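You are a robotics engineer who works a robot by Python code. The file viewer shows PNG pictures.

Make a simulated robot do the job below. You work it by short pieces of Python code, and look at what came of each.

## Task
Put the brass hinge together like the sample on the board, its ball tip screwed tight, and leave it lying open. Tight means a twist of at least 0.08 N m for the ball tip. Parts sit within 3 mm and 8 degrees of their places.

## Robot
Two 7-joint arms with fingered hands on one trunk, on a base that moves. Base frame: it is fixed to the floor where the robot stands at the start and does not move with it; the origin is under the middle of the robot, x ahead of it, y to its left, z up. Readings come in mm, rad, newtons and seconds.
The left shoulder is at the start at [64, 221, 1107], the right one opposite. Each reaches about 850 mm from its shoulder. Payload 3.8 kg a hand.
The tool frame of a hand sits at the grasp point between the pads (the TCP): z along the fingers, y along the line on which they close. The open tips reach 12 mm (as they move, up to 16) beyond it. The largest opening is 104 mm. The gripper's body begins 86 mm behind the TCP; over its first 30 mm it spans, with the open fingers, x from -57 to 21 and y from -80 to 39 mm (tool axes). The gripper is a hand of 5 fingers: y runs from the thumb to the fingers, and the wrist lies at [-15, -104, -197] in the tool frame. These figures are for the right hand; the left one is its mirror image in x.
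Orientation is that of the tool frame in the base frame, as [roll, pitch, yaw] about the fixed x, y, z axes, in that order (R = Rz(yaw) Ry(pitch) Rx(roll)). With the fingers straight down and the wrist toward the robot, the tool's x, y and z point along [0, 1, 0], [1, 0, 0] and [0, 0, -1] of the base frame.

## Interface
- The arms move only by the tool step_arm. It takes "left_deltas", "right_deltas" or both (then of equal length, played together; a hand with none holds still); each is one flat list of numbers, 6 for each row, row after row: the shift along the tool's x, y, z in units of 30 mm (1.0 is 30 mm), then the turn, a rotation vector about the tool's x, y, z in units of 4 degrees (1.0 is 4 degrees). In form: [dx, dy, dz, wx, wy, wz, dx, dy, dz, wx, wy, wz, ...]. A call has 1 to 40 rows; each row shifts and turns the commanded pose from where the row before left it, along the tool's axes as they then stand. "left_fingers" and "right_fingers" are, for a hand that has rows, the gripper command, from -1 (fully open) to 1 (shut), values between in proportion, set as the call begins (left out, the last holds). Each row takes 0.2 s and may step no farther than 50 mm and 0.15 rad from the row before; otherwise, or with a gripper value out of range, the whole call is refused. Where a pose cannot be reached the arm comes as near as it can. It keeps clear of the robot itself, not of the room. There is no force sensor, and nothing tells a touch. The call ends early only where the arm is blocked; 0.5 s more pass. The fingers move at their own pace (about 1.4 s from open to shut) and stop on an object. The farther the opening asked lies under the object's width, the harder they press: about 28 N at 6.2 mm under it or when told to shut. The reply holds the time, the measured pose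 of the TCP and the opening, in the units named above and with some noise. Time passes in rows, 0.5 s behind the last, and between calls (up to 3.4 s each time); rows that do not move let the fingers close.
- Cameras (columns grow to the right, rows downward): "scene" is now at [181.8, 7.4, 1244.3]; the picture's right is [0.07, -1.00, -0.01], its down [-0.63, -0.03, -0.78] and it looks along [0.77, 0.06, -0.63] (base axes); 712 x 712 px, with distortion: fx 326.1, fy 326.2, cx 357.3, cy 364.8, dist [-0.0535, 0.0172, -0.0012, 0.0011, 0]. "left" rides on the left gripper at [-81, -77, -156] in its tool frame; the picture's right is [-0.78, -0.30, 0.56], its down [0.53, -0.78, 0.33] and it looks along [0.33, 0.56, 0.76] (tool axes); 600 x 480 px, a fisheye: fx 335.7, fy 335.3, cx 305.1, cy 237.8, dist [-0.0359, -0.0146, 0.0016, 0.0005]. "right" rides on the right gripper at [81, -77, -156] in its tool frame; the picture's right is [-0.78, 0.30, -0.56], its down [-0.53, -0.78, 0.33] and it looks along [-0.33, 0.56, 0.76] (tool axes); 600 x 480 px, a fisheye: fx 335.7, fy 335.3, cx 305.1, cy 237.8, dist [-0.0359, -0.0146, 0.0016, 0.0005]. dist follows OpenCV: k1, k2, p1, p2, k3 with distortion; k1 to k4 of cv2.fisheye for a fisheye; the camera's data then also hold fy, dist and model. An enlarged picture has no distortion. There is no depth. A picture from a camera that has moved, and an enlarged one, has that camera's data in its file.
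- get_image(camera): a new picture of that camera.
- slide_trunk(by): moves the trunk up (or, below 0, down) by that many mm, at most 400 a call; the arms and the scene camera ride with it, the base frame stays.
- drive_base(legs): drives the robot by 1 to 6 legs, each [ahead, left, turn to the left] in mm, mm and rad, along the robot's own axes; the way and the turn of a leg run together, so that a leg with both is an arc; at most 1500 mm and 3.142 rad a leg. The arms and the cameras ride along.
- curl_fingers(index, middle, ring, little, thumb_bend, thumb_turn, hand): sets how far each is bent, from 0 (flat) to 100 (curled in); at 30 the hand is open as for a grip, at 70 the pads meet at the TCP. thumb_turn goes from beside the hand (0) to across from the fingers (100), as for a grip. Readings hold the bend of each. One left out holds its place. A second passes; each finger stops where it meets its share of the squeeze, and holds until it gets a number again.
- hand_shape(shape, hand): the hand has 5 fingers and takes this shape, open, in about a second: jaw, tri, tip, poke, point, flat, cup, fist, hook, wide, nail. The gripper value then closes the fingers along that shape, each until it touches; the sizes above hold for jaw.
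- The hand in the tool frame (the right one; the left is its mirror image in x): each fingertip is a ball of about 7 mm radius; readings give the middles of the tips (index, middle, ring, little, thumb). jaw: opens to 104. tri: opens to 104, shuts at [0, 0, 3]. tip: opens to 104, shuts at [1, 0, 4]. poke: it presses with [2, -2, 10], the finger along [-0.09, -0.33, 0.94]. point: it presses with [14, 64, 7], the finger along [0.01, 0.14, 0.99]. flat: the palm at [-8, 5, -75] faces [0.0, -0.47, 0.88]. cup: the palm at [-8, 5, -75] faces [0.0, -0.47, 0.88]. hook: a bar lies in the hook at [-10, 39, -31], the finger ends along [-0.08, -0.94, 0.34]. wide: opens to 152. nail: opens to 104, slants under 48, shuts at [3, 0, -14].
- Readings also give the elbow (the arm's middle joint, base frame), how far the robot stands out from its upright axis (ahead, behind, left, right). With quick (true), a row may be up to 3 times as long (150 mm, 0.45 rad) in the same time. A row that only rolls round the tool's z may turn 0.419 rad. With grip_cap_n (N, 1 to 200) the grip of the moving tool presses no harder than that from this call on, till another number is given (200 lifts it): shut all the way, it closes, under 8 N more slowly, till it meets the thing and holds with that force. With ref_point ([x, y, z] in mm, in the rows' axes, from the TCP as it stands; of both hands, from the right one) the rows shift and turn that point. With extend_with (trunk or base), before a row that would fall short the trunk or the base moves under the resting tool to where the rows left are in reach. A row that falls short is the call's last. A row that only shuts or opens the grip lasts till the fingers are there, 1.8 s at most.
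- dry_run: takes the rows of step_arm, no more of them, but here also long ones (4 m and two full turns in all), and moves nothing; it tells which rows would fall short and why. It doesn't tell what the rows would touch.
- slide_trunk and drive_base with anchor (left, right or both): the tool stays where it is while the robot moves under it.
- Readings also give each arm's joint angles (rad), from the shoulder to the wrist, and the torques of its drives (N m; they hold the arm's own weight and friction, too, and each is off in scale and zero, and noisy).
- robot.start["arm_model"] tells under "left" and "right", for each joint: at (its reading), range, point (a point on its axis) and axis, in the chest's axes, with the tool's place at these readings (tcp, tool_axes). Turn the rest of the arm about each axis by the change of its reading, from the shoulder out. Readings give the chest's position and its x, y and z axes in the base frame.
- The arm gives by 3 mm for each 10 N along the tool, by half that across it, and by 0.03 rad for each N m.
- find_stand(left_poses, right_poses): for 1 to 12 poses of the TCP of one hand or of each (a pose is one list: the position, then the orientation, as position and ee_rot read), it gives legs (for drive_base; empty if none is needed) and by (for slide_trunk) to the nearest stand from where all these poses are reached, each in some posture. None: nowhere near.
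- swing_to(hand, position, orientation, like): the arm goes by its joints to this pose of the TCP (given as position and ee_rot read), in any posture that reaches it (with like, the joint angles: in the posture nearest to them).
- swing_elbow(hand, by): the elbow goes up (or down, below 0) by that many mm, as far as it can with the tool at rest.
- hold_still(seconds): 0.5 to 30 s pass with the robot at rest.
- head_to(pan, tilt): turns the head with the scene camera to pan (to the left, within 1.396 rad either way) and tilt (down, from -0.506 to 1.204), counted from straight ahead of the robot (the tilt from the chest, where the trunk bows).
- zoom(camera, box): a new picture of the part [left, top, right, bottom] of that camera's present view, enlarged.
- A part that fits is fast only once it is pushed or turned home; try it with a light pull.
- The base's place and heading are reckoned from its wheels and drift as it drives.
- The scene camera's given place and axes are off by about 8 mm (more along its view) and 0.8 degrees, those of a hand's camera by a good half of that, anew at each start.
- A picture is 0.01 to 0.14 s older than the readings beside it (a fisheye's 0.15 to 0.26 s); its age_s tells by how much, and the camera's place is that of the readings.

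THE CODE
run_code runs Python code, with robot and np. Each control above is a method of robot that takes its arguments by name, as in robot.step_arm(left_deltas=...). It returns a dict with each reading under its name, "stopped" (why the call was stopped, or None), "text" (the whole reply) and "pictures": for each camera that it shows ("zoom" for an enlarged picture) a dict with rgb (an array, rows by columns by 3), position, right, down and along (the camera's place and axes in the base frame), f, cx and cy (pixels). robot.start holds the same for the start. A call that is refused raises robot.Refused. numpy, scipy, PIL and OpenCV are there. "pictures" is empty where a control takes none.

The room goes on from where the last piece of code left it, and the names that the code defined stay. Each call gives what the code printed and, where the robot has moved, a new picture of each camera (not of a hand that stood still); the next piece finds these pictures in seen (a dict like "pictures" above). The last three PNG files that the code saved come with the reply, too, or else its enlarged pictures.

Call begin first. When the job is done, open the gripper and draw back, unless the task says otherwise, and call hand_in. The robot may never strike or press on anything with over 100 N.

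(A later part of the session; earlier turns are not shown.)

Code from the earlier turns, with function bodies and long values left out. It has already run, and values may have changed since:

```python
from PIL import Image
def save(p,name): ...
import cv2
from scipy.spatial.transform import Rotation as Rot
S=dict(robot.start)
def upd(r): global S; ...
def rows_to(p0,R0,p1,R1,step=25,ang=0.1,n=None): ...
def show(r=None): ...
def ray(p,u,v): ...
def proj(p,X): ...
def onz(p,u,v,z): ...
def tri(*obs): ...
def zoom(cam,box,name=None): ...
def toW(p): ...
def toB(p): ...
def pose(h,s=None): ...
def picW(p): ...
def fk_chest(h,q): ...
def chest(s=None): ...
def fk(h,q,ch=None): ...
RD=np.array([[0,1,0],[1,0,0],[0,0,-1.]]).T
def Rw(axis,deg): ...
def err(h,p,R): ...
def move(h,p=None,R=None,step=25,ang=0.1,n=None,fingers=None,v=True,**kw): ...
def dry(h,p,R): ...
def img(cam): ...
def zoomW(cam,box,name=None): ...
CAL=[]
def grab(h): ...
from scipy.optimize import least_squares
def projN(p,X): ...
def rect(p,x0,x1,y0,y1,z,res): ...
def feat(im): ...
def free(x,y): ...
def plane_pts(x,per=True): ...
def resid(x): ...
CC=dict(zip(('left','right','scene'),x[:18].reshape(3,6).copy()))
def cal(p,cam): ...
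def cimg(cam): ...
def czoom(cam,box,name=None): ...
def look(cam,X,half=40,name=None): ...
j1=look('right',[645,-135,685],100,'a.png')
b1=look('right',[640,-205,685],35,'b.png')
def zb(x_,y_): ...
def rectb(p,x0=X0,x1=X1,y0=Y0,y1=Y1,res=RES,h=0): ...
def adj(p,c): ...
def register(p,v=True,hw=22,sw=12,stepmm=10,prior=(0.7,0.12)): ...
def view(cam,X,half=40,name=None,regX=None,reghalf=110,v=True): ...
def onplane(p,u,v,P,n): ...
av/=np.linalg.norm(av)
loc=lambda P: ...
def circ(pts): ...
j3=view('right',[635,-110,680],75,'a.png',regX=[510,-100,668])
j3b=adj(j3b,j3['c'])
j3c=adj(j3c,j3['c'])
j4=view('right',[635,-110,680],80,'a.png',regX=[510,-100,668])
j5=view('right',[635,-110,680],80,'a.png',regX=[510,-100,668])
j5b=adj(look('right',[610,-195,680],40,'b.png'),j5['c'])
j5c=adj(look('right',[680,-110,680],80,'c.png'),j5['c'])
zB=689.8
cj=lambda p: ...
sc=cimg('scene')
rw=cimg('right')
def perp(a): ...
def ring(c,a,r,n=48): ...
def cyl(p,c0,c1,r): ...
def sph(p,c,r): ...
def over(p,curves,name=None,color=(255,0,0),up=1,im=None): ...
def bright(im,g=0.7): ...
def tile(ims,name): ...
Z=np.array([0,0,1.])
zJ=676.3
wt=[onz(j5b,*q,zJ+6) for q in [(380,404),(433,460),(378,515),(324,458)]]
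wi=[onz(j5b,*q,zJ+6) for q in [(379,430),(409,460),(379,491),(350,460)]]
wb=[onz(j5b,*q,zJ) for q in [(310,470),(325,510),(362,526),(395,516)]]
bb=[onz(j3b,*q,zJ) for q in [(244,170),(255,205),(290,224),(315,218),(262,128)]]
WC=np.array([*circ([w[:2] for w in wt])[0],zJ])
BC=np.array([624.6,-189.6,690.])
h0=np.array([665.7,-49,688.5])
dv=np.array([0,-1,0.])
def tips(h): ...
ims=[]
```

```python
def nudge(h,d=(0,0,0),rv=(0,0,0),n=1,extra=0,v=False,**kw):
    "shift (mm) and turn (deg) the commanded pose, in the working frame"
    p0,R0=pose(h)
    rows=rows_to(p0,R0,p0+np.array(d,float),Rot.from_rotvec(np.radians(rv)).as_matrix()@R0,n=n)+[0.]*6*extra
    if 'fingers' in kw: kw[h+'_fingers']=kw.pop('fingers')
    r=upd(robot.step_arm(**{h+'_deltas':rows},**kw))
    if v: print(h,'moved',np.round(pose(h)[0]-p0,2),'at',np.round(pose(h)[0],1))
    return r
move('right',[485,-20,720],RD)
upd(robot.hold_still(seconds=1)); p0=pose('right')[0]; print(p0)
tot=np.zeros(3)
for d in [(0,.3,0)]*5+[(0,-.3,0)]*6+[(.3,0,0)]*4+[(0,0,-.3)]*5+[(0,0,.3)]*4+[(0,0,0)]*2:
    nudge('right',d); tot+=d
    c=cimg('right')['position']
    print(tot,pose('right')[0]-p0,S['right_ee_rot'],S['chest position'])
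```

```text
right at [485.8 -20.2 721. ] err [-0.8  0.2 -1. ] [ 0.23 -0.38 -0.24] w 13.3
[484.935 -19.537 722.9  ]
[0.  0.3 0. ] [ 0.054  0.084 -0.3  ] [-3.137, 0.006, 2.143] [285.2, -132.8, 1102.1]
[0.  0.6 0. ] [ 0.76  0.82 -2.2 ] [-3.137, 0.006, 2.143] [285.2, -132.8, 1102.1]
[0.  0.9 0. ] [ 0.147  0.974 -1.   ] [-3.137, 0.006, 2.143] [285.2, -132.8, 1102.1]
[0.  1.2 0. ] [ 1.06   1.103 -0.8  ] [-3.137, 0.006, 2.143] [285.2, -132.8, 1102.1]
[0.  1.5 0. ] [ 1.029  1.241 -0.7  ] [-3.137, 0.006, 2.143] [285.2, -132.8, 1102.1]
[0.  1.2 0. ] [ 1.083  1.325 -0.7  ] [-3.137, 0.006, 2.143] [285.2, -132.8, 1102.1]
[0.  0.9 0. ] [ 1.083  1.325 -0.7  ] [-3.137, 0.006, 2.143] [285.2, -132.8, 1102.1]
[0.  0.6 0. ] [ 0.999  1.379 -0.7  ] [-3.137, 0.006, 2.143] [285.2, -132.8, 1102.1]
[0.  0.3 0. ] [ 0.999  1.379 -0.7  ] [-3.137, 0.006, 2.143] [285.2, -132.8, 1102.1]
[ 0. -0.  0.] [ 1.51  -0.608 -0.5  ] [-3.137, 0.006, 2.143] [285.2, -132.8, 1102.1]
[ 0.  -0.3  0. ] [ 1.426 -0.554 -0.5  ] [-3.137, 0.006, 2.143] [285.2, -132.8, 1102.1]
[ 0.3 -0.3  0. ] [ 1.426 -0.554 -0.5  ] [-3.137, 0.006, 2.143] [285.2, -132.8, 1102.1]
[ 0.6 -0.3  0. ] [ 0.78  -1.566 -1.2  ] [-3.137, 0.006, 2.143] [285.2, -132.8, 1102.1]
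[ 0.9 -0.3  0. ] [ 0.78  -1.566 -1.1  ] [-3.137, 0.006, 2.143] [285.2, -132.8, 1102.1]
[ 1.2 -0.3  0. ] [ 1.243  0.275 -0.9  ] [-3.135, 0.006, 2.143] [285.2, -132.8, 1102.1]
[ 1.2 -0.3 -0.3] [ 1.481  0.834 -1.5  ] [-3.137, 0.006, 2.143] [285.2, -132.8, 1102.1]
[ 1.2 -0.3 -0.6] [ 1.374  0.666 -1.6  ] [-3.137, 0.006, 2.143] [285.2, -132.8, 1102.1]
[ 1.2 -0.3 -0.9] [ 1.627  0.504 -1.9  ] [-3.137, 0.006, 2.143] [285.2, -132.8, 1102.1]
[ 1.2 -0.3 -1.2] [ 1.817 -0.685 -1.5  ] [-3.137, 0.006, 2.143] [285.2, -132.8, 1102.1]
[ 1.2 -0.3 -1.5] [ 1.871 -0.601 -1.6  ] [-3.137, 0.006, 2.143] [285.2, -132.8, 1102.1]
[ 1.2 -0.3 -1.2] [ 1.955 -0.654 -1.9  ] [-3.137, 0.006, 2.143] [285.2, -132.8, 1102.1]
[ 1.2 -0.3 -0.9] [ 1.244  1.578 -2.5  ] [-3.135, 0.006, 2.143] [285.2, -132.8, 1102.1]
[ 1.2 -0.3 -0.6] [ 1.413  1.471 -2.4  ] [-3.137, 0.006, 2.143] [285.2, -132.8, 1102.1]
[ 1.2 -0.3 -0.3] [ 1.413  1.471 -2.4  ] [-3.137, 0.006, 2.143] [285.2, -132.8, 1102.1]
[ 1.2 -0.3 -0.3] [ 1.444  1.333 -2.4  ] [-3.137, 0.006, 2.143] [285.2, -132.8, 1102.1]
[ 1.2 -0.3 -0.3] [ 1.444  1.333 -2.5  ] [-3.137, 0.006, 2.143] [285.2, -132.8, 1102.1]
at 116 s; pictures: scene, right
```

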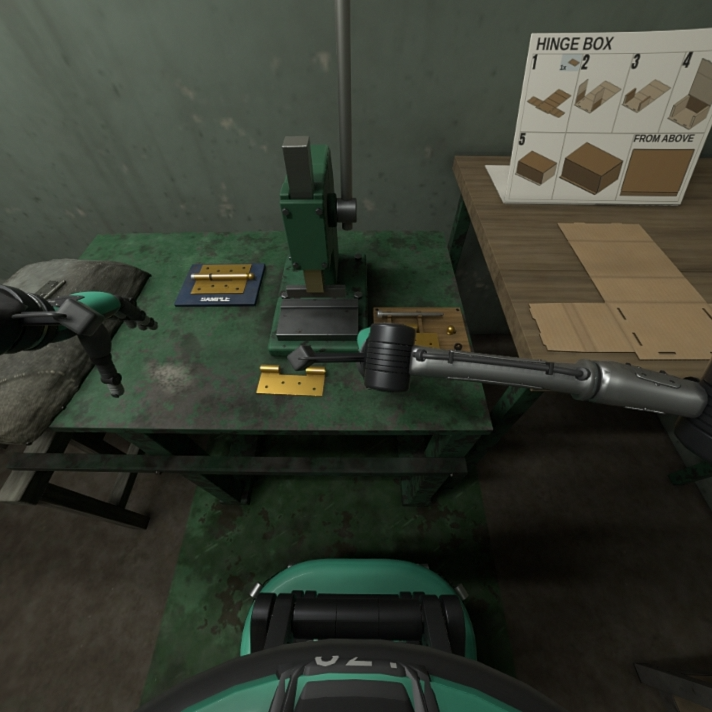

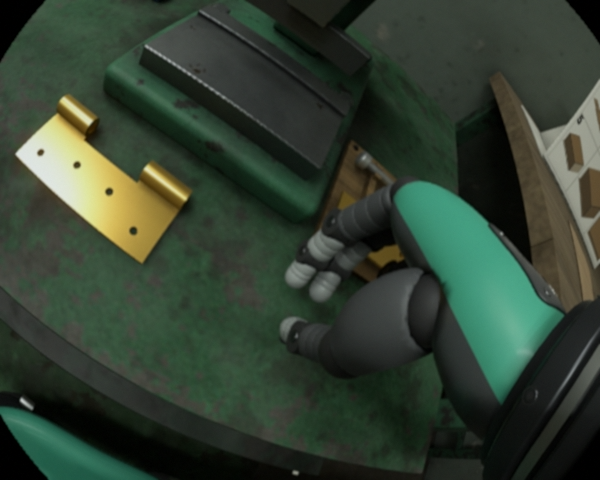

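```python
MNT={}
for h in('left','right'):
    T=[];Q=[]
    for c in CAL:
        if c['cam']==h:
            p,R=c['pose']; w=c['wide']; T.append(R.T@(w['position']-p)); Q.append(R.T@np.stack([w['right'],w['down'],w['along']],1))
    Rm=Rot.from_matrix(np.array(Q)); print(h,np.mean(T,0),np.std(T,0),np.degrees(np.std((Rm*Rm.mean().inv()).as_rotvec(),0)))
    Rn=Rm.mean().as_matrix(); t=np.mean(T,0)+Rn@CC[h][:3]; MNT[h]=(t,Rn@Rot.from_rotvec(np.radians(CC[h][3:])).as_matrix())
def tool_of(p,h):
    Rc=np.stack([p['right'],p['down'],p['along']],1); R=Rc@MNT[h][1].T
    return p['position']-R@MNT[h][0],R
REGBOX={'right':[40,130,380,470],'left':[220,130,560,470]}
def truepose(h,v=False,box=None):
    p=czoom(h,box or REGBOX[h]); c=register(p,v,prior=(1.5,0.3),stepmm=8)
    if c is None: return None
    return tool_of(adj(p,c),h)
t0=truepose('right',True); p0=pose('right')[0]; print(t0[0],p0)
tot=np.zeros(3)
for d in [(0,0,0)]*1+[(0,.3,0)]*6+[(0,-.3,0)]*6+[(.3,0,0)]*3+[(0,0,-.3)]*4+[(0,0,.3)]*4:
    nudge('right',d); tot+=d; t=truepose('right')
    print(tot,'read',pose('right')[0]-p0,'cam',t[0]-t0[0],np.degrees(Rot.from_matrix(t[1]@t0[1].T).as_rotvec()))
Image.fromarray(np.zeros((8,8,3),np.uint8)).save('a.png')
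```

```text
left [ -81.95   -77.287 -155.92 ] [0.462 0.671 0.618] [0.06  0.046 0.053]
right [  81.777  -76.606 -156.352] [0.602 0.804 0.935] [0.061 0.065 0.064]
reg right 303 shift [-0.12  0.7 ] c [-0.89 -0.75 -0.15 -0.12  0.06 -0.04] res 0.084
[487.08  -19.494 721.477] [486.379 -18.205 720.4  ]
[0. 0. 0.] read [0. 0. 0.] cam [-0.063  0.043  0.099] [-0.032 -0.059 -0.022]
[0.  0.3 0. ] read [0. 0. 0.] cam [-0.006  0.028  0.054] [-0.019 -0.01  -0.01 ]
[0.  0.6 0. ] read [0. 0. 0.] cam [-0.025  0.062  0.024] [-0.018 -0.042 -0.001]
[0.  0.9 0. ] read [ 1.435  0.389 -0.8  ] cam [-0.002  0.078  0.062] [-0.01  -0.003  0.   ]
[0.  1.2 0. ] read [ 1.381  0.305 -0.8  ] cam [ 0.266  1.201 -0.348] [0.004 0.045 0.017]
[0.  1.5 0. ] read [0.791 0.682 0.2  ] cam [-0.352  1.309 -0.487] [-0.015 -0.044  0.002]
[0.  1.8 0. ] read [0.522 0.26  0.   ] cam [-0.469  1.236 -0.289] [-0.015  0.107 -0.019]
[0.  1.5 0. ] read [ 1.304 -0.002  0.8  ] cam [-0.477  1.317 -0.022] [-0.002  0.011 -0.015]
[0.  1.2 0. ] read [1.442 0.029 0.8  ] cam [-0.272  1.43   0.627] [-0.011  0.023  0.01 ]
[0.  0.9 0. ] read [ 1.587 -0.301  2.2  ] cam [-0.162  1.526  0.344] [-0.032 -0.069 -0.024]
[0.  0.6 0. ] read [ 1.672 -0.355  2.3  ] cam [0.008 0.585 0.938] [-0.    -0.026 -0.002]
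[0.  0.3 0. ] read [ 1.672 -0.355  2.3  ] cam [0.1   0.583 0.979] [-0.002 -0.004 -0.003]
[ 0. -0.  0.] read [ 0.237 -0.744  1.9  ] cam [0.152 0.534 1.051] [-0.013  0.024 -0.011]
[ 0.3 -0.   0. ] read [ 0.228 -1.688  1.   ] cam [-0.373 -0.389  1.325] [-0.015  0.092 -0.026]
[ 0.6 -0.   0. ] read [ 0.397 -1.795  0.6  ] cam [-0.245  0.113  1.061] [ 0.001  0.071 -0.015]
[ 0.9 -0.   0. ] read [ 2.407 -1.061  1.5  ] cam [-0.288  0.134  0.823] [-0.006 -0.082 -0.004]
[ 0.9 -0.  -0.3] read [ 2.461 -0.977  1.7  ] cam [0.96  0.187 0.294] [-0.022 -0.046 -0.005]
[ 0.9 -0.  -0.6] read [ 2.461 -0.977  1.7  ] cam [0.942 0.24  0.415] [ 0.002 -0.047  0.003]
[ 0.9 -0.  -0.9] read [ 1.003 -1.589  2.2  ] cam [ 0.414 -0.488  0.307] [-0.031 -0.085 -0.016]
[ 0.9 -0.  -1.2] read [ 1.164 -1.336  2.3  ] cam [ 0.671 -0.414 -0.135] [-0.017 -0.047  0.002]
[ 0.9 -0.  -0.9] read [ 2.567 -2.112  1.5  ] cam [ 0.857 -0.17   0.073] [-0.006 -0.01  -0.012]
[ 0.9 -0.  -0.6] read [ 2.482 -2.059  1.5  ] cam [ 1.039 -1.23  -0.271] [ 0.004 -0.091 -0.01 ]
[ 0.9 -0.  -0.3] read [ 1.815 -1.989  1.   ] cam [ 1.055 -1.192 -0.356] [ 0.006  0.01  -0.005]
[ 0.9 -0.   0. ] read [ 1.333 -1.444  2.   ] cam [ 0.23  -1.099  0.293] [ 0.004  0.017 -0.012]
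at 126 s; pictures: scene, a.png
```

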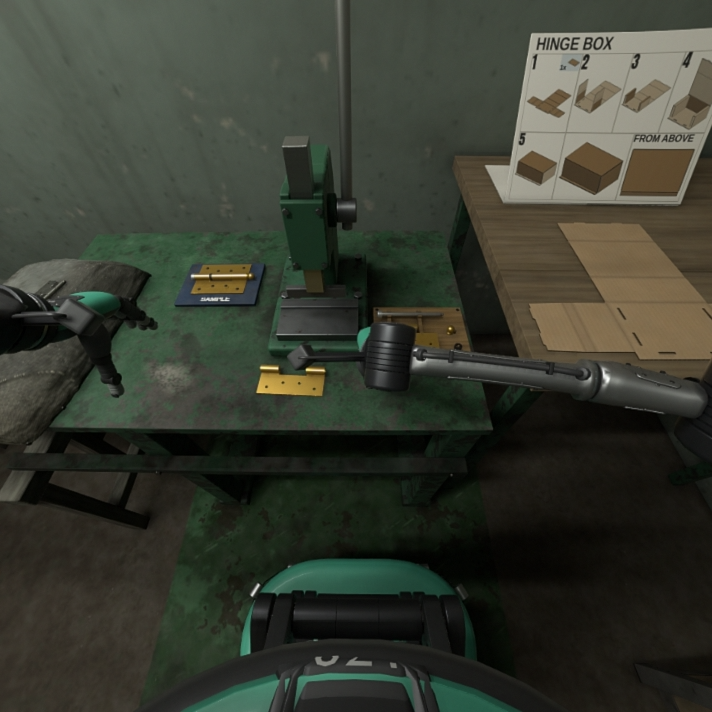

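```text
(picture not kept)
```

```python
move('right',[470,-60,850],RD)
xs=np.array([-0.5,0,0.866]); zs_=np.array([0,1.,0]); Rside=np.stack([xs,np.cross(zs_,xs),zs_],1)
print(dry('right',[420,-20,880],Rside))
```

```text
right at [469.8 -60.  848.8] err [0.2 0.  1.2] [-0.34  0.09  0.1 ] w 13.3
every row is in reach
right fingertips at the last pose, as now bent (base frame): [[629.0, 68.0, 895.0], [637.0, 73.0, 879.0], [659.0, 17.0, 855.0], [667.0, 15.0, 844.0], [611.0, 55.0, 872.0]]
at 127 s; pictures: scene, right
```

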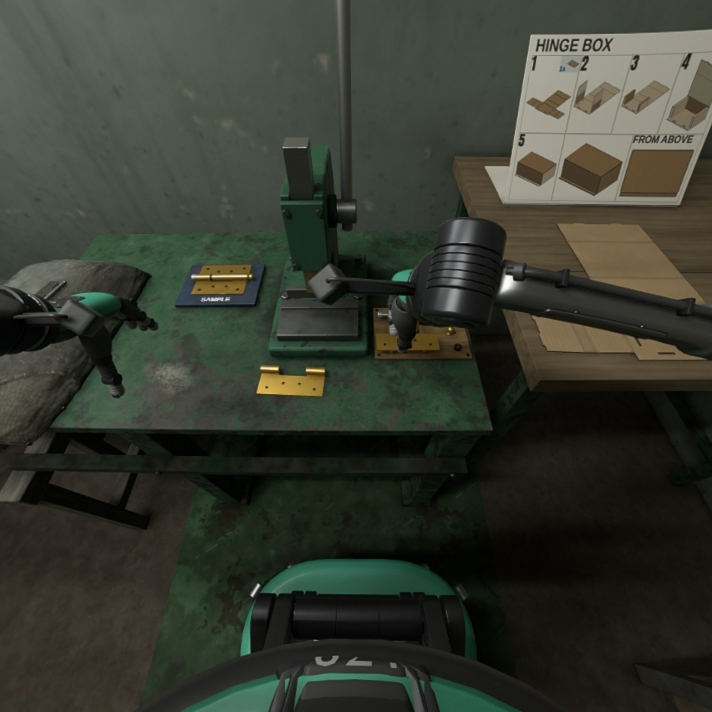

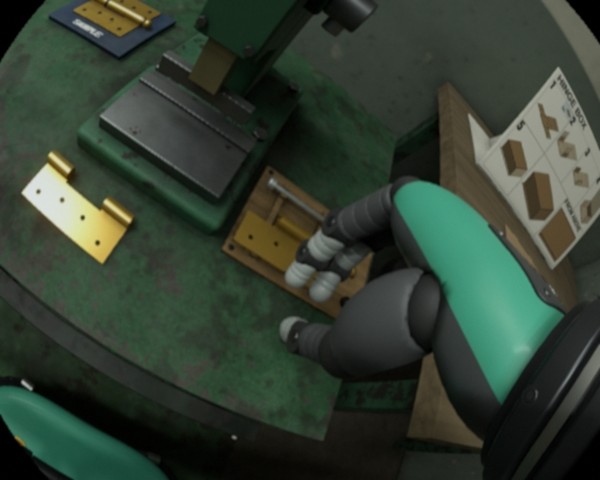

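```python
move('right',[410,-20,890],Rside); show()
ims=[];hs=[]
for shp,f in(('tri',0.68),('tip',0.68),('nail',0.68)):
    upd(robot.hand_shape(shape=shp,hand='right')); nudge('right',fingers=f); upd(robot.hold_still(seconds=0.6))
    p,R=pose('right'); T=tips('right')@R.T+p
    z=look('scene',p-R[:,2]*12,45)
    cur=sum([sph(z,t,7) for t in T[[0,4]]],[])+[np.array([p+R@[0,-40,k],p+R@[0,40,k]]) for k in(0,10)]
    ims.append(bright(over(z,cur),0.6)); print(shp,S['right_width'],S['right_fingertips'])
    z=look('right',p,30); t,Rt=tool_of(z,'right'); T=tips('right')@Rt.T+t
    hs.append(bright(over(z,sum([sph(z,t_,7) for t_ in T[[0,4]]],[])),0.6))
tile(ims,'a.png');tile(hs,'b.png')
```

```text
right at [411.1 -20.8 889.2] err [-1.1  0.8  0.8] [ 0.09 -0.1   0.21] w 13.3
left [462.9 370.3 831.8] [ 3.141 -0.005  2.14 ] w 103.6 q [-0.068, 0.977, 0.26, 2.302, 0.792, -1.325, 0.48]
right [616.8  54.6 889.2] [ 1.574 -1.049 -2.58 ] w 13.3 q [0.023, 0.698, -0.447, 2.053, -0.271, 0.489, 1.974]
tri 15.6 [[9.3, 14.8, 4.4], [-8.7, 14.2, 4.3], [-26.0, -7.7, -56.3], [-36.4, -8.7, -61.8], [0.4, -16.0, 2.7]]
tip 18.2 [[-0.3, 14.4, 4.5], [-9.7, -2.4, -47.0], [-24.7, -7.3, -55.7], [-36.4, -8.1, -62.1], [-0.7, -16.4, 3.2]]
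nail 16.9 [[2.8, 14.8, -14.5], [-8.9, -3.7, -46.8], [-24.9, -7.0, -55.4], [-36.8, -8.1, -61.4], [3.0, -15.1, -14.7]]
at 143 s; pictures: scene, right, b.png
```

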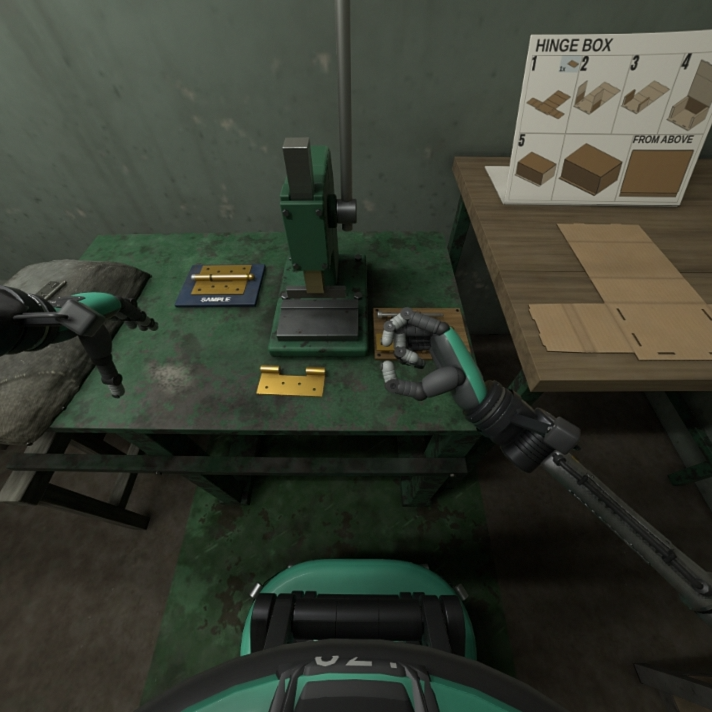

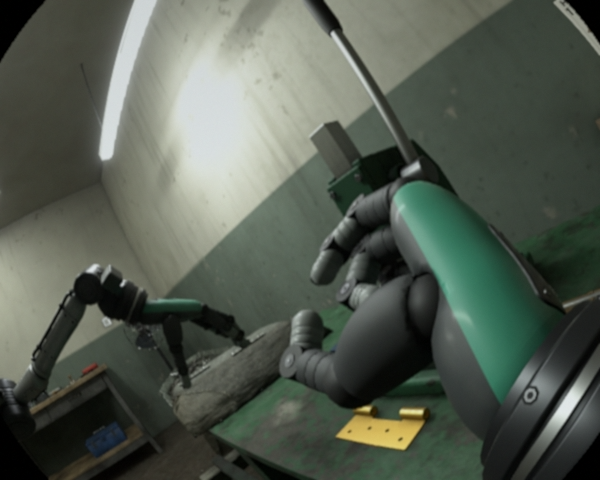

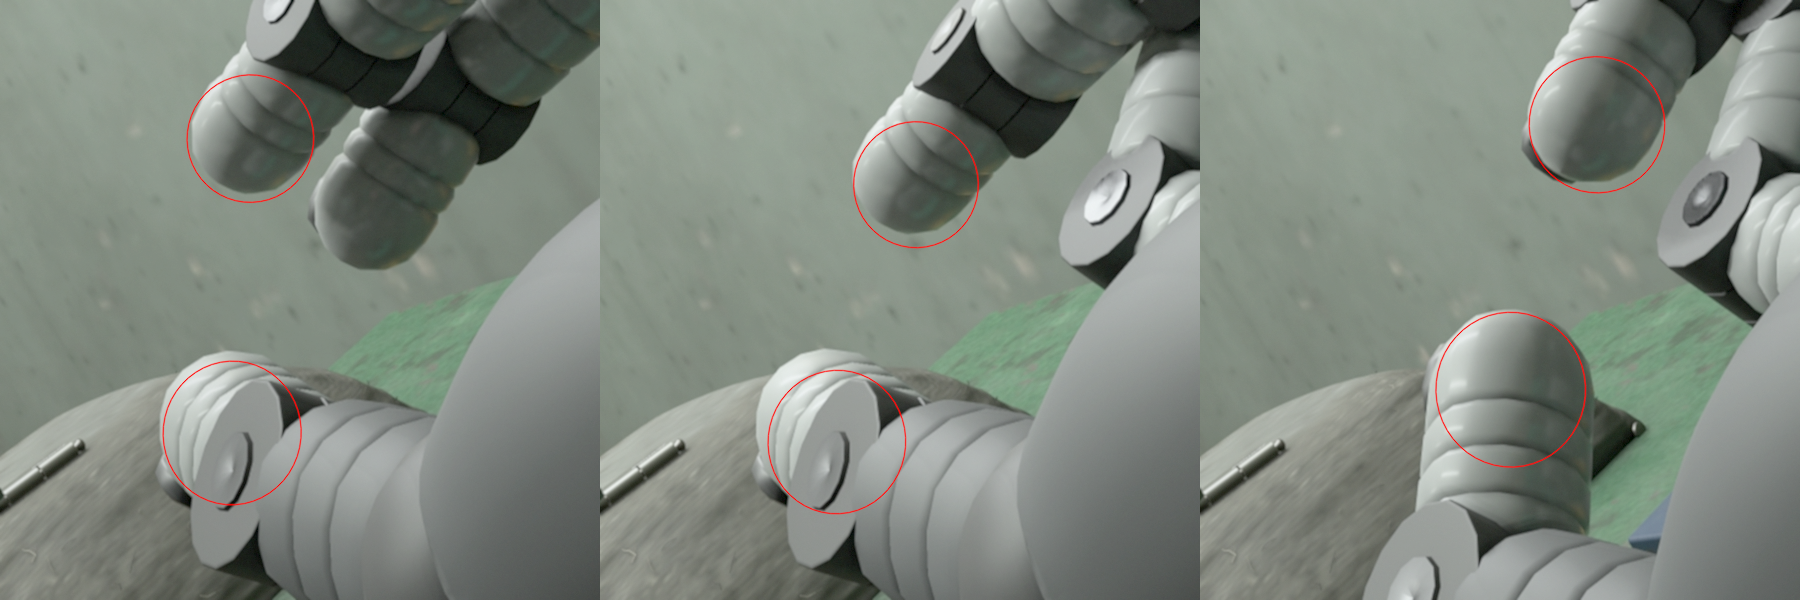

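View /workdir/runs/start0/a.png

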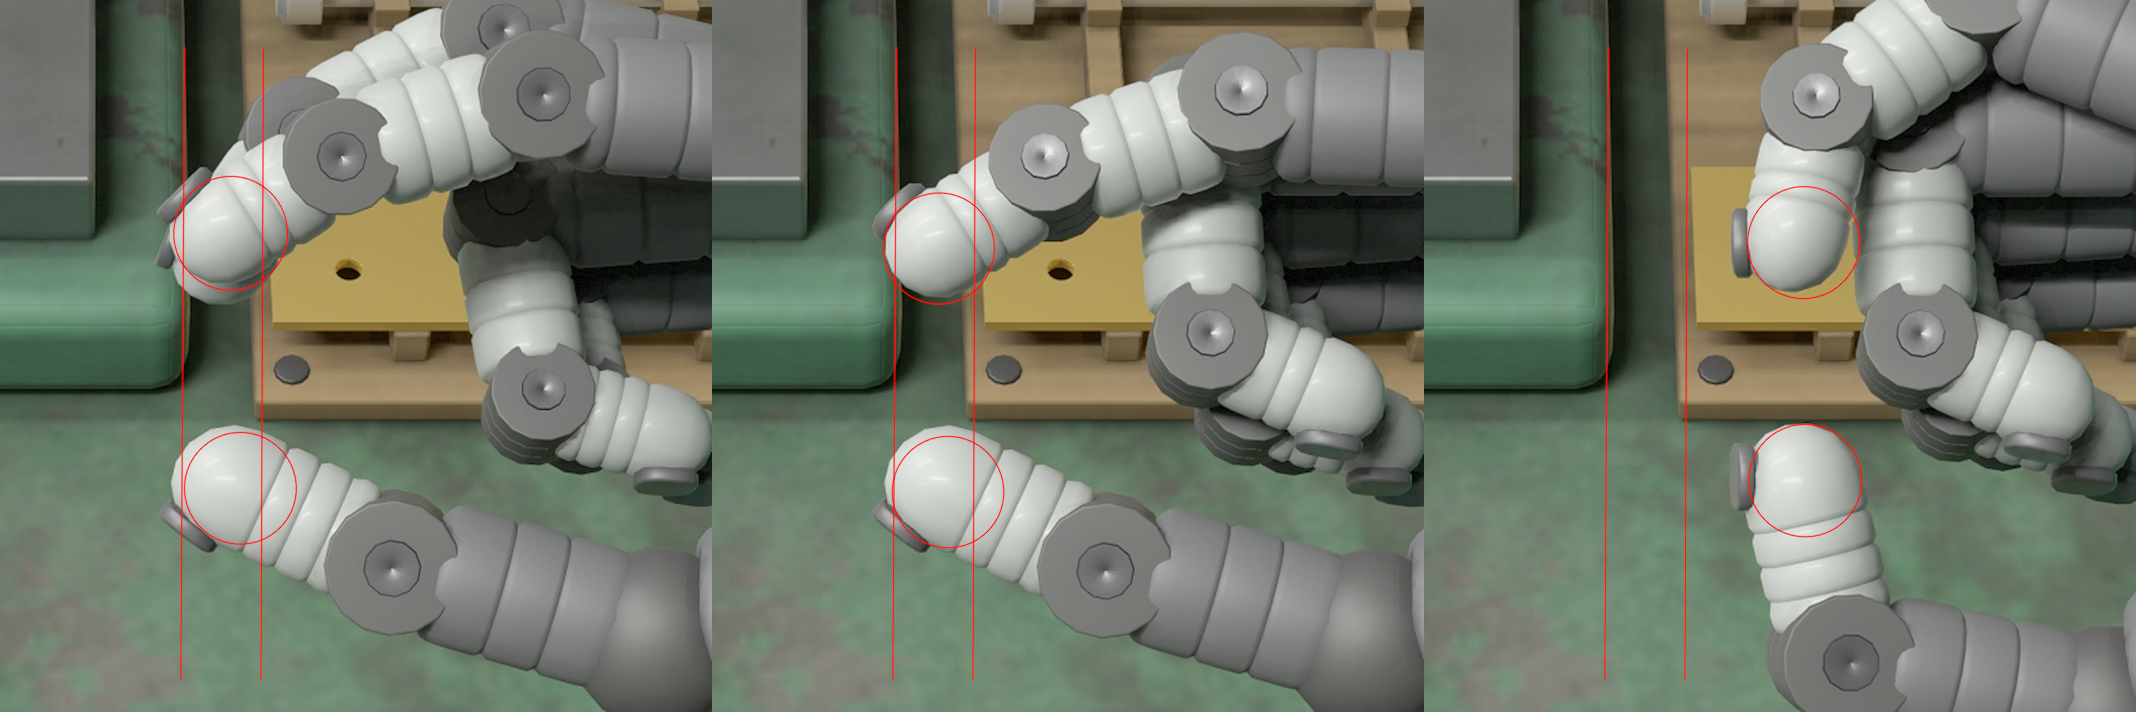

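```python
C={h:pose(h) for h in('left','right')}
def go(h,p=None,R=None,step=25,ang=0.1,n=None,fingers=None,extra=0,v=False,**kw):
    p0,R0=C[h]; p=p0 if p is None else np.array(p,float); R=R0 if R is None else R
    rows=rows_to(p0,R0,p,R,step,ang,n)+[0.]*6*extra
    for i in range(0,len(rows),240):
        a={h+'_deltas':rows[i:i+240]}
        if fingers is not None: a[h+'_fingers']=fingers
        r=upd(robot.step_arm(**a,**kw))
        if r['stopped']: break
    C[h]=(p.copy(),R.copy()); e=err(h,p,R)
    if r['stopped'] or np.linalg.norm(e[0])>5 or np.linalg.norm(e[1])>1.5:
        print('OFF',h,np.round(e[0],1),np.round(e[1],1)); print([l for l in r['text'].split('\n') if 'short' in l or 'block' in l])
        if r['stopped']: C[h]=pose(h); raise RuntimeError('stopped')
    elif v: print(h,'read',np.round(pose(h)[0],1),'w',S[h+'_width'])
    return r
def rel(h,d,**kw): return go(h,C[h][0]+np.array(d,float),**kw)
def sync(h,g=1.0,v=True):
    t=truepose(h)
    if t is None: t=pose(h); print('no registration'); g*=0.6
    p,R=C[h]; d=t[0]-p; rv=Rot.from_matrix(t[1]@R.T).as_rotvec()
    C[h]=(p+g*d,Rot.from_rotvec(g*rv).as_matrix()@R)
    if v: print(h,'true',np.round(t[0],2),'off',np.round(d,2),np.round(np.degrees(rv),2))
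    return t,d
def settle(t=0.5): upd(robot.hold_still(seconds=t))
def servo(h,p,R,tol=0.5,it=4,**kw):
    for i in range(it):
        go(h,p,R,**kw); settle(); t,d=sync(h,1.0 if i==0 else 0.7,v=False)
        if np.abs(d).max()<tol: break
    print(h,'servo',i+1,'true',np.round(t[0],2),'off',np.round(d,2),np.round(np.degrees(Rot.from_matrix(t[1]@R.T).as_rotvec()),2)); return t
def fval(w): return float(np.clip(1-2*w/104,-1,1))
def grip(h,f,wait=0.0,**kw):
    r=go(h,fingers=f,**kw)
    if wait: settle(wait)
    print(h,'width',S[h+'_width'],S[h+'_bend'],np.array(S[h+'_fingertips'])[[0,1,4]].tolist()); return r
def shape(h,s): upd(robot.hand_shape(shape=s,hand=h))
go('right',[450,-20,820],RD)
shape('right','tri'); grip('right',fval(30))
RA=Rw('z',-2.2)@RD
kR=np.array([528.0,83.8,676.3])
t=servo('right',kR+[0,0,30],RA)
z=view('right',kR,45,regX=[470,60,668]); T=tips('right')@t[1].T+t[0]
print(T[[0,1,4]])
over(z,cyl(z,kR+av*17.6,kR-av*17.6,8)+sum([sph(z,q,7) for q in T[[0,1,4]]],[]),'a.png')
show()
```

```text
right width 29.6 [58.0, 58.0, 95.0, 96.0, 58.0, 100.0] [[9.0, 21.0, 4.2], [-8.3, 22.4, 4.8], [0.0, -23.5, 3.1]]
right servo 4 true [528.22  83.62 706.61] off [ 0.22 -0.18  0.31] [ 0.1  -0.04  0.26]
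reg right 181 shift [-1.44 -1.33] c [ 0.37  1.67 -0.38  0.    0.11  0.06] res 0.067
[[549.514  91.915 702.441]
 [550.329  74.579 701.811]
 [504.735  84.424 703.496]]
left [463.  370.3 831.8] [ 3.141 -0.005  2.14 ] w 103.6 q [-0.068, 0.977, 0.26, 2.302, 0.791, -1.325, 0.478]
right [659.4 206.4 706.6] [-3.139 -0.005  2.107] w 30.7 q [1.253, 0.162, -1.543, 1.484, 0.421, -1.37, 1.473]
at 155 s; pictures: scene, right, a.png
```

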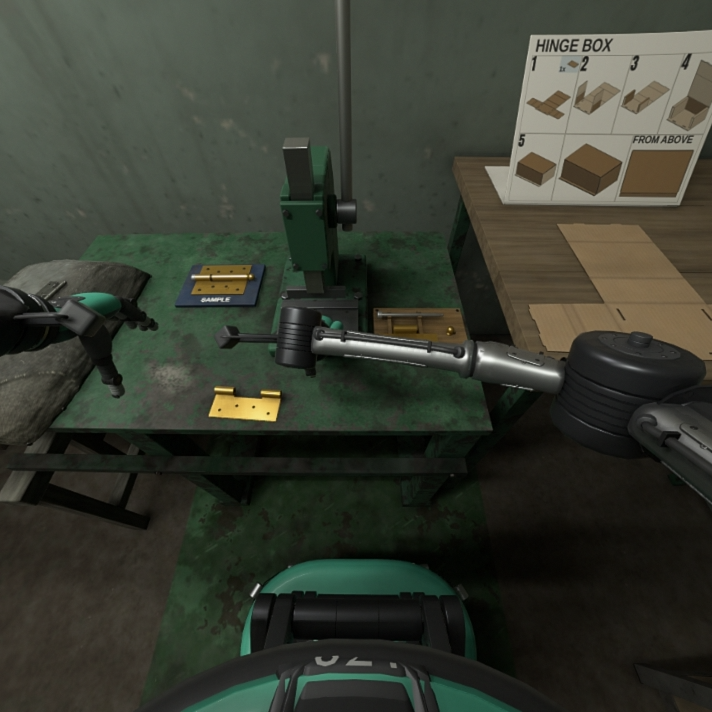

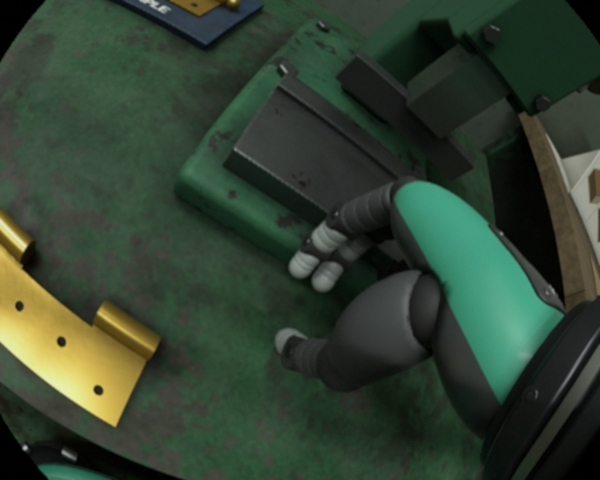

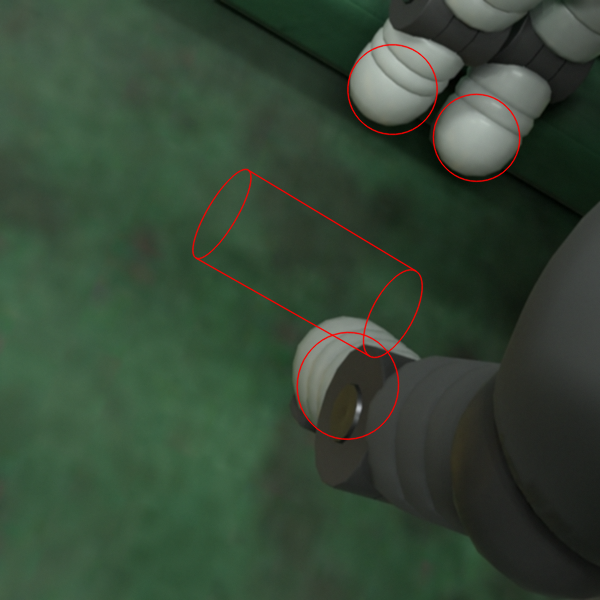

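```python
import glob,os
fs=sorted(glob.glob('*.png'),key=os.path.getmtime)[-14:]; print(fs)
zz=[f for f in fs if 'zoom' in f]
tile([cv2.resize(np.array(Image.open(f).convert('RGB')),(300,300)) for f in zz],'b.png')
a4=view('scene',[480,210,670],90,'c.png')
a5=view('left',[480,210,670],90,'d.png')
```

```text
['c.png', 'b.png', 'a.png']
Traceback (most recent call last):
  File "code32", line 5, in <module>
    tile([cv2.resize(np.array(Image.open(f).convert('RGB')),(300,300)) for f in zz],'b.png')
    ~~~~^^^^^^^^^^^^^^^^^^^^^^^^^^^^^^^^^^^^^^^^^^^^^^^^^^^^^^^^^^^^^^^^^^^^^^^^^^^^^^^^^^^^
  File "code25", line 25, in tile
    H=max(i.shape[0] for i in ims); Image.fromarray(np.concatenate([np.pad(i,((0,H-i.shape[0]),(0,0),(0,0))) for i in ims],1)).save(name)
ValueError: max() iterable argument is empty
at 155 s; pictures: none, as the robot has not moved
```

```python
a4=view('scene',[480,210,670],90,'a.png')
a5=view('left',[480,210,670],90,'b.png')
a6=view('right',[480,210,670],90,'c.png')
```

```text
reg scene 104 shift [0.07 0.05] c [ 0.01  1.05  0.62  0.09 -0.02  0.02] res 0.052
reg left 147 shift [-0.96  0.51] c [-0.1   0.66 -0.17 -0.06  0.01 -0.  ] res 0.061
reg right 368 shift [-1.25 -1.56] c [ 0.55  1.75 -0.43  0.    0.12  0.08] res 0.115
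at 155 s; pictures: a.png, b.png, c.png
```

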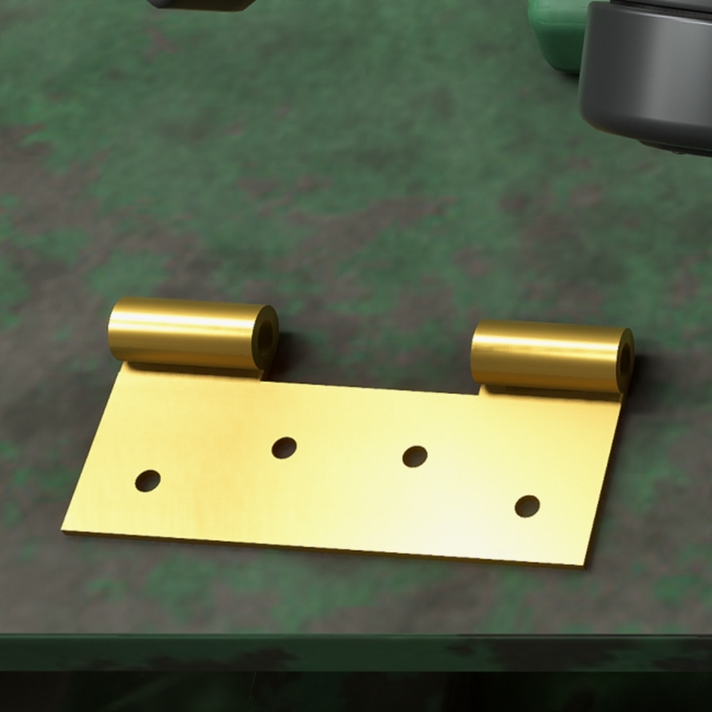

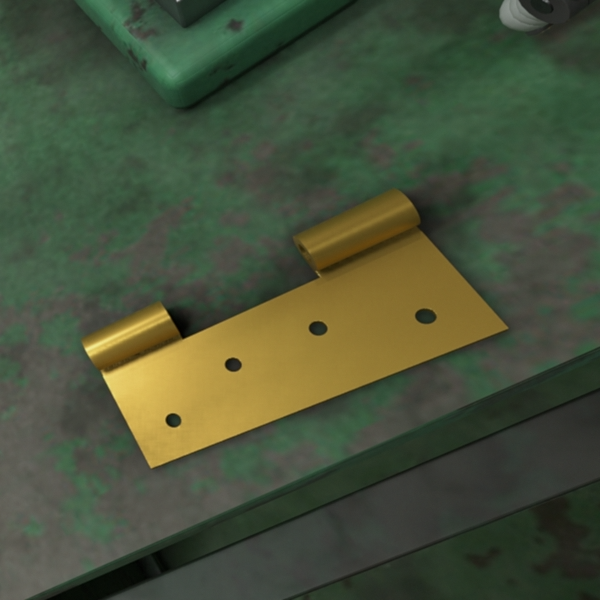

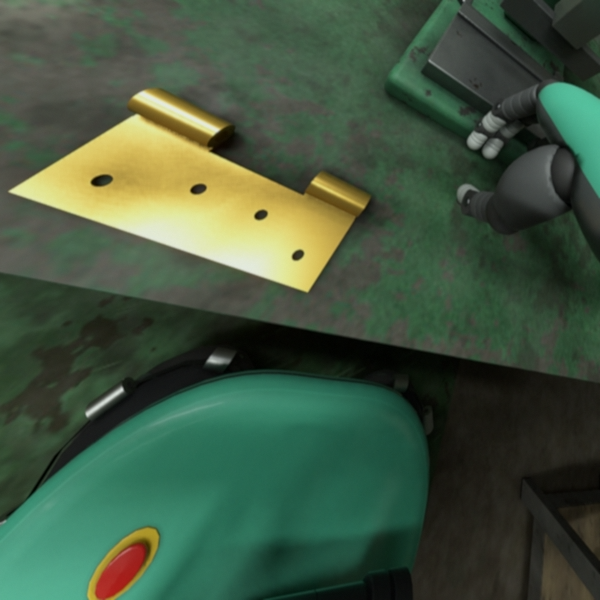

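```python
from scipy.ndimage import map_coordinates
def seg(a,b,n=None):
    a=np.array(a,float);b=np.array(b,float); n=n or max(3,int(np.linalg.norm(b-a)/2)); return a+(b-a)*np.linspace(0,1,n)[:,None]
def leaf_frame(x_,y_,yaw,dz=0):
    "origin on the axis at the middle; n points from plate to knuckle, a = z cross n"
    R=Rw('z',yaw); return np.array([x_,y_,zb(x_,y_)+8+dz]),R
KN={'A':[(26.85,62.1),(-62.1,-26.85)],'B':[(-20.0,26.8)]}
def leaf_curves(p,o,R,which,full=False):
    L=lambda c:np.array(c)@R.T+o
    cs=[L(ring([n,a,-5],Z,2.95,20)) for n,a in[(-38.0,45.7),(-26.8,15.95),(-26.8,-15.95),(-38.0,-45.7)]]
    cs+=[L(seg([-51.6,-61,-5],[-51.6,61,-5])),L(seg([-50,62.1,-5],[-12,62.1,-5])),L(seg([-50,-62.1,-5],[-12,-62.1,-5]))]
    for a0,a1 in KN[which]:
        c=cyl(p,L([0,a0,0]),L([0,a1,0]),8)
        if full: cs+=c
    if full: cs+=[L(seg([-9.5,-26.85,-5],[-9.5,26.85,-5]))] if which=='A' else [L(seg([-9.5,-62.1,-5],[-9.5,-20,-5])),L(seg([-9.5,26.8,-5],[-9.5,62.1,-5]))]
    return cs
def edgefit(pics,curvef,x0,rng=(4,2,1,0.6),sig=None,v=True):
    x_=np.array(x0,float); x0=x_.copy()
    G=[cv2.GaussianBlur(np.sqrt(p['rgb'].astype(np.float32)),(0,0),1.0) for p in pics]
    for rr in rng:
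        data=[]
        for p,g in zip(pics,G):
            cs=curvef(p,x_); uv=[projN(p,c) for c in cs]; t=np.concatenate([np.gradient(u,axis=0) for u in uv]); uv=np.concatenate(uv)
            t/=np.linalg.norm(t,axis=1)[:,None]+1e-9; n=np.stack([-t[:,1],t[:,0]],1)
            ppm=p['f']/np.mean((np.concatenate(cs)-p['position'])@p['along']); k=max(3,int(rr*ppm)); s=np.arange(-k,k+0.1,0.5)
            Q=uv[:,None]+n[:,None]*s[None,:,None]
            pr=np.stack([map_coordinates(g[...,c],[Q[...,1],Q[...,0]],order=1,mode='nearest') for c in range(3)],-1)
            gr=np.linalg.norm(np.gradient(pr,axis=1),axis=2)*2*np.exp(-0.5*(s/k)**2)
            j=gr.argmax(1); H,Wd=g.shape[:2]
            ok=(gr.max(1)>0.12)&(j>0)&(j<len(s)-1)&(uv[:,0]>k)&(uv[:,0]<Wd-k)&(uv[:,1]>k)&(uv[:,1]<H-k)
            data.append((p,ok,uv+n*s[j][:,None],n,ppm))
        def f(y):
            o=[(((projN(p,np.concatenate(curvef(p,y)))-m)*n).sum(1)/ppm)[ok] for p,ok,m,n,ppm in data]
            if sig is not None: o.append((y-x0)/np.array(sig)*0.15)
            return np.concatenate(o)
        s_=least_squares(f,x_,loss='cauchy',f_scale=max(0.15,rr/5),diff_step=None,x_scale=1.0); x_=s_.x
    e=np.abs(f(x_))
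    if v: print('fit',np.round(x_,2),'n',len(e),'inl',round(float((e<0.3).mean()),2))
    return x_
def fitleaf(pics,which,x0,name=None,dz=0,**kw):
    y=edgefit(pics,lambda p,y:leaf_curves(p,*leaf_frame(*y,dz),which),x0,**kw)
    if name: tile([over(p,leaf_curves(p,*leaf_frame(*y,dz),which,True)) for p in pics],name)
    return y
cL=onz(a4,61,530,671);cR=onz(a4,584,565,671); d=cL-cR; yaw=np.degrees(np.arctan2(-d[0],d[1])); c=(cL+cR)/2+Rw('z',yaw)@[51.6,0,0]
print(c,yaw)
for ps in([a4],[a5],[a6]): fitleaf(ps,'A',[c[0],c[1],yaw])
LA=fitleaf([a4,a5,a6],'A',[c[0],c[1],yaw],'a.png')
print(fitleaf([j3,j5],'B',[622.1,-97.3,0],'b.png',dz=689.8-3-zb(622,-97)))
```

```text
[479.666 206.641 671.   ] -3.7466600849115306
fit [479.76 206.83  -3.82] n 183 inl 0.97
fit [479.74 206.87  -3.77] n 183 inl 0.92
fit [479.7  206.73  -3.88] n 183 inl 0.81
fit [479.74 206.83  -3.82] n 549 inl 0.9
fit [622.16 -97.33   0.31] n 329 inl 0.65
[622.16  -97.329   0.305]
at 155 s; pictures: a.png, b.png
```

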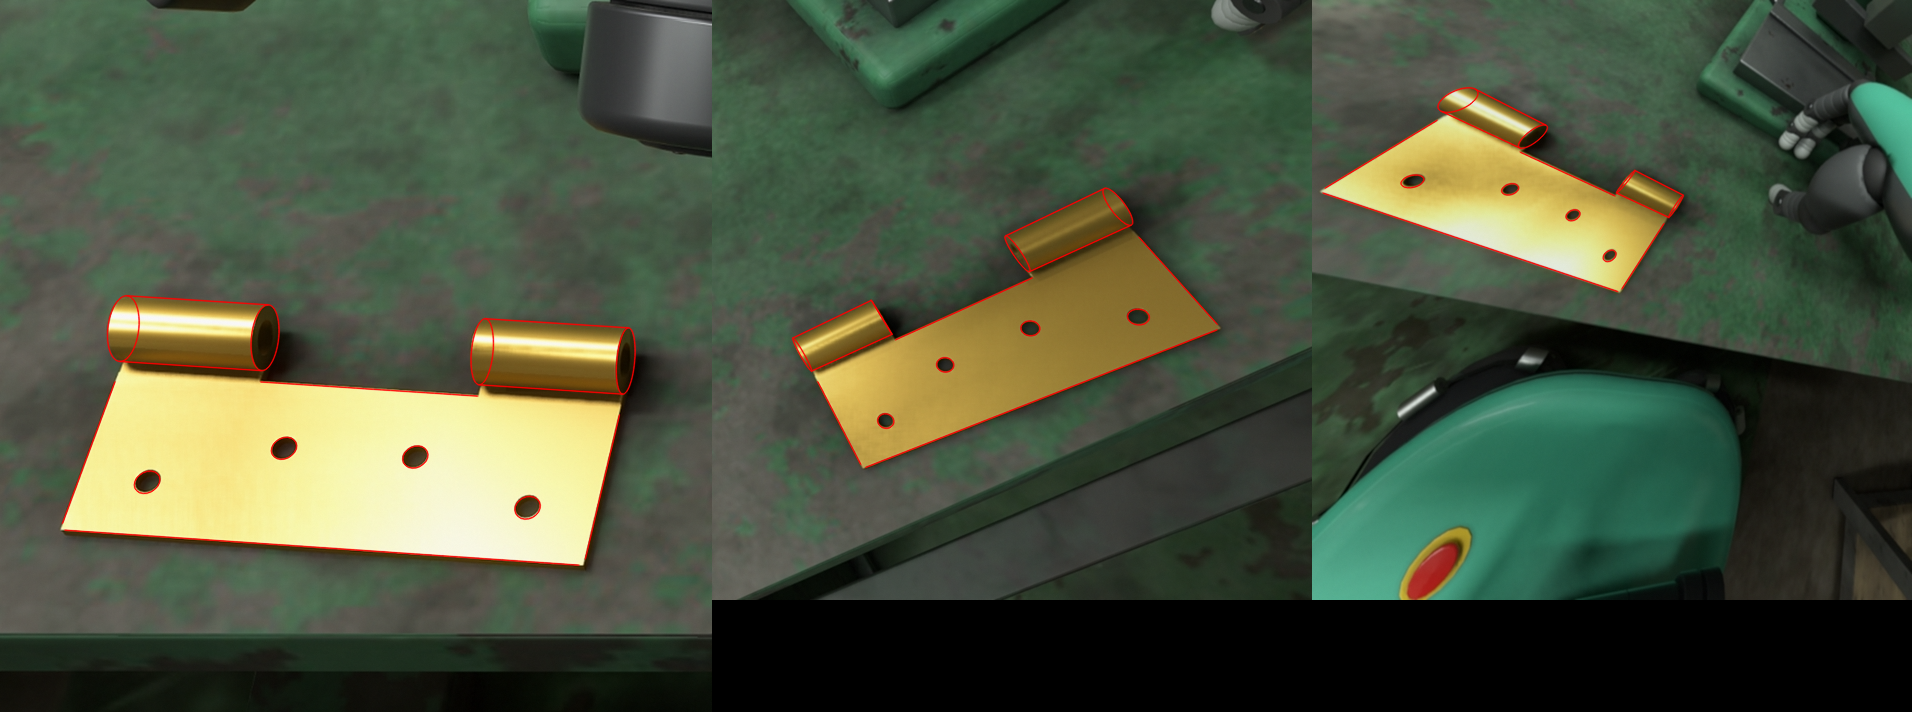

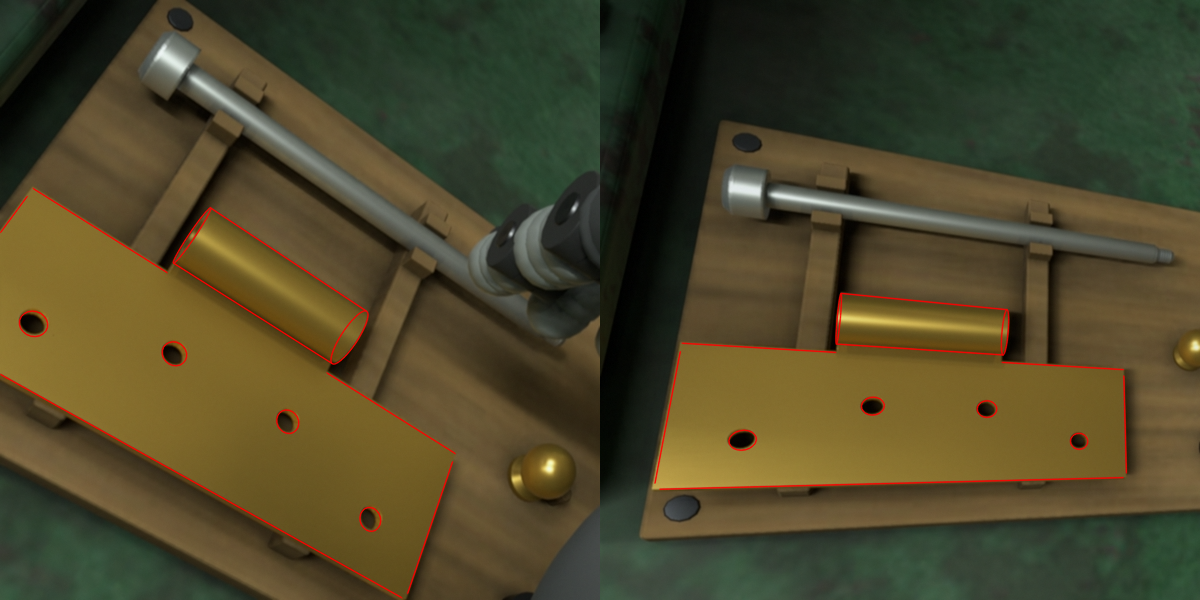

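```python
rel('right',[0,0,60]); go('right',[450,-190,810],RD)
print('leaf after right hand left:'); LA=fitleaf([view('scene',[480,210,670],90)],'A',LA)
shape('left','tri'); grip('left',fval(30)); C['left']=pose('left')
o,R=leaf_frame(*LA); kL=o+R@[0,44.5,0]; RA=R@RD
go('left',kL+[0,0,90],RA); LA=fitleaf([view('left',[480,210,670],90)],'A',LA)
t=servo('left',kL+[0,0,30],RA,it=2)
z=view('left',[480,215,670],75); LA=fitleaf([z],'A',LA,'a.png')
T=tips('left')@t[1].T+t[0]; print(T[[0,1,4]])
```

```text
leaf after right hand left:
reg scene 121 shift [0.19 0.19] c [ 0.19  0.98  1.13  0.09 -0.06  0.02] res 0.063
fit [479.86 206.92  -3.81] n 183 inl 0.96
left width 28.6 [59.0, 59.0, 95.0, 96.0, 59.0, 100.0] [[-8.6, 20.5, 4.7], [9.3, 21.3, 4.0], [0.0, -22.9, 3.6]]
reg left 131 shift [0.16 0.99] c [-0.84  0.43 -0.34  0.01 -0.01  0.1 ] res 0.057
fit [479.77 206.87  -3.8 ] n 183 inl 0.92
left servo 2 true [483.12 251.39 706.28] off [0.3  0.08 0.23] [-0.21 -0.19 -0.26]
reg left 104 shift [ 0.05 -0.47] c [-0.6  -0.18 -1.91  0.02  0.18  0.02] res 0.07
fit [479.69 206.86  -3.84] n 180 inl 0.96
[[504.277 241.356 702.284]
 [505.04  259.147 702.322]
 [460.288 253.005 702.594]]
at 166 s; pictures: scene, right, left, a.png
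```

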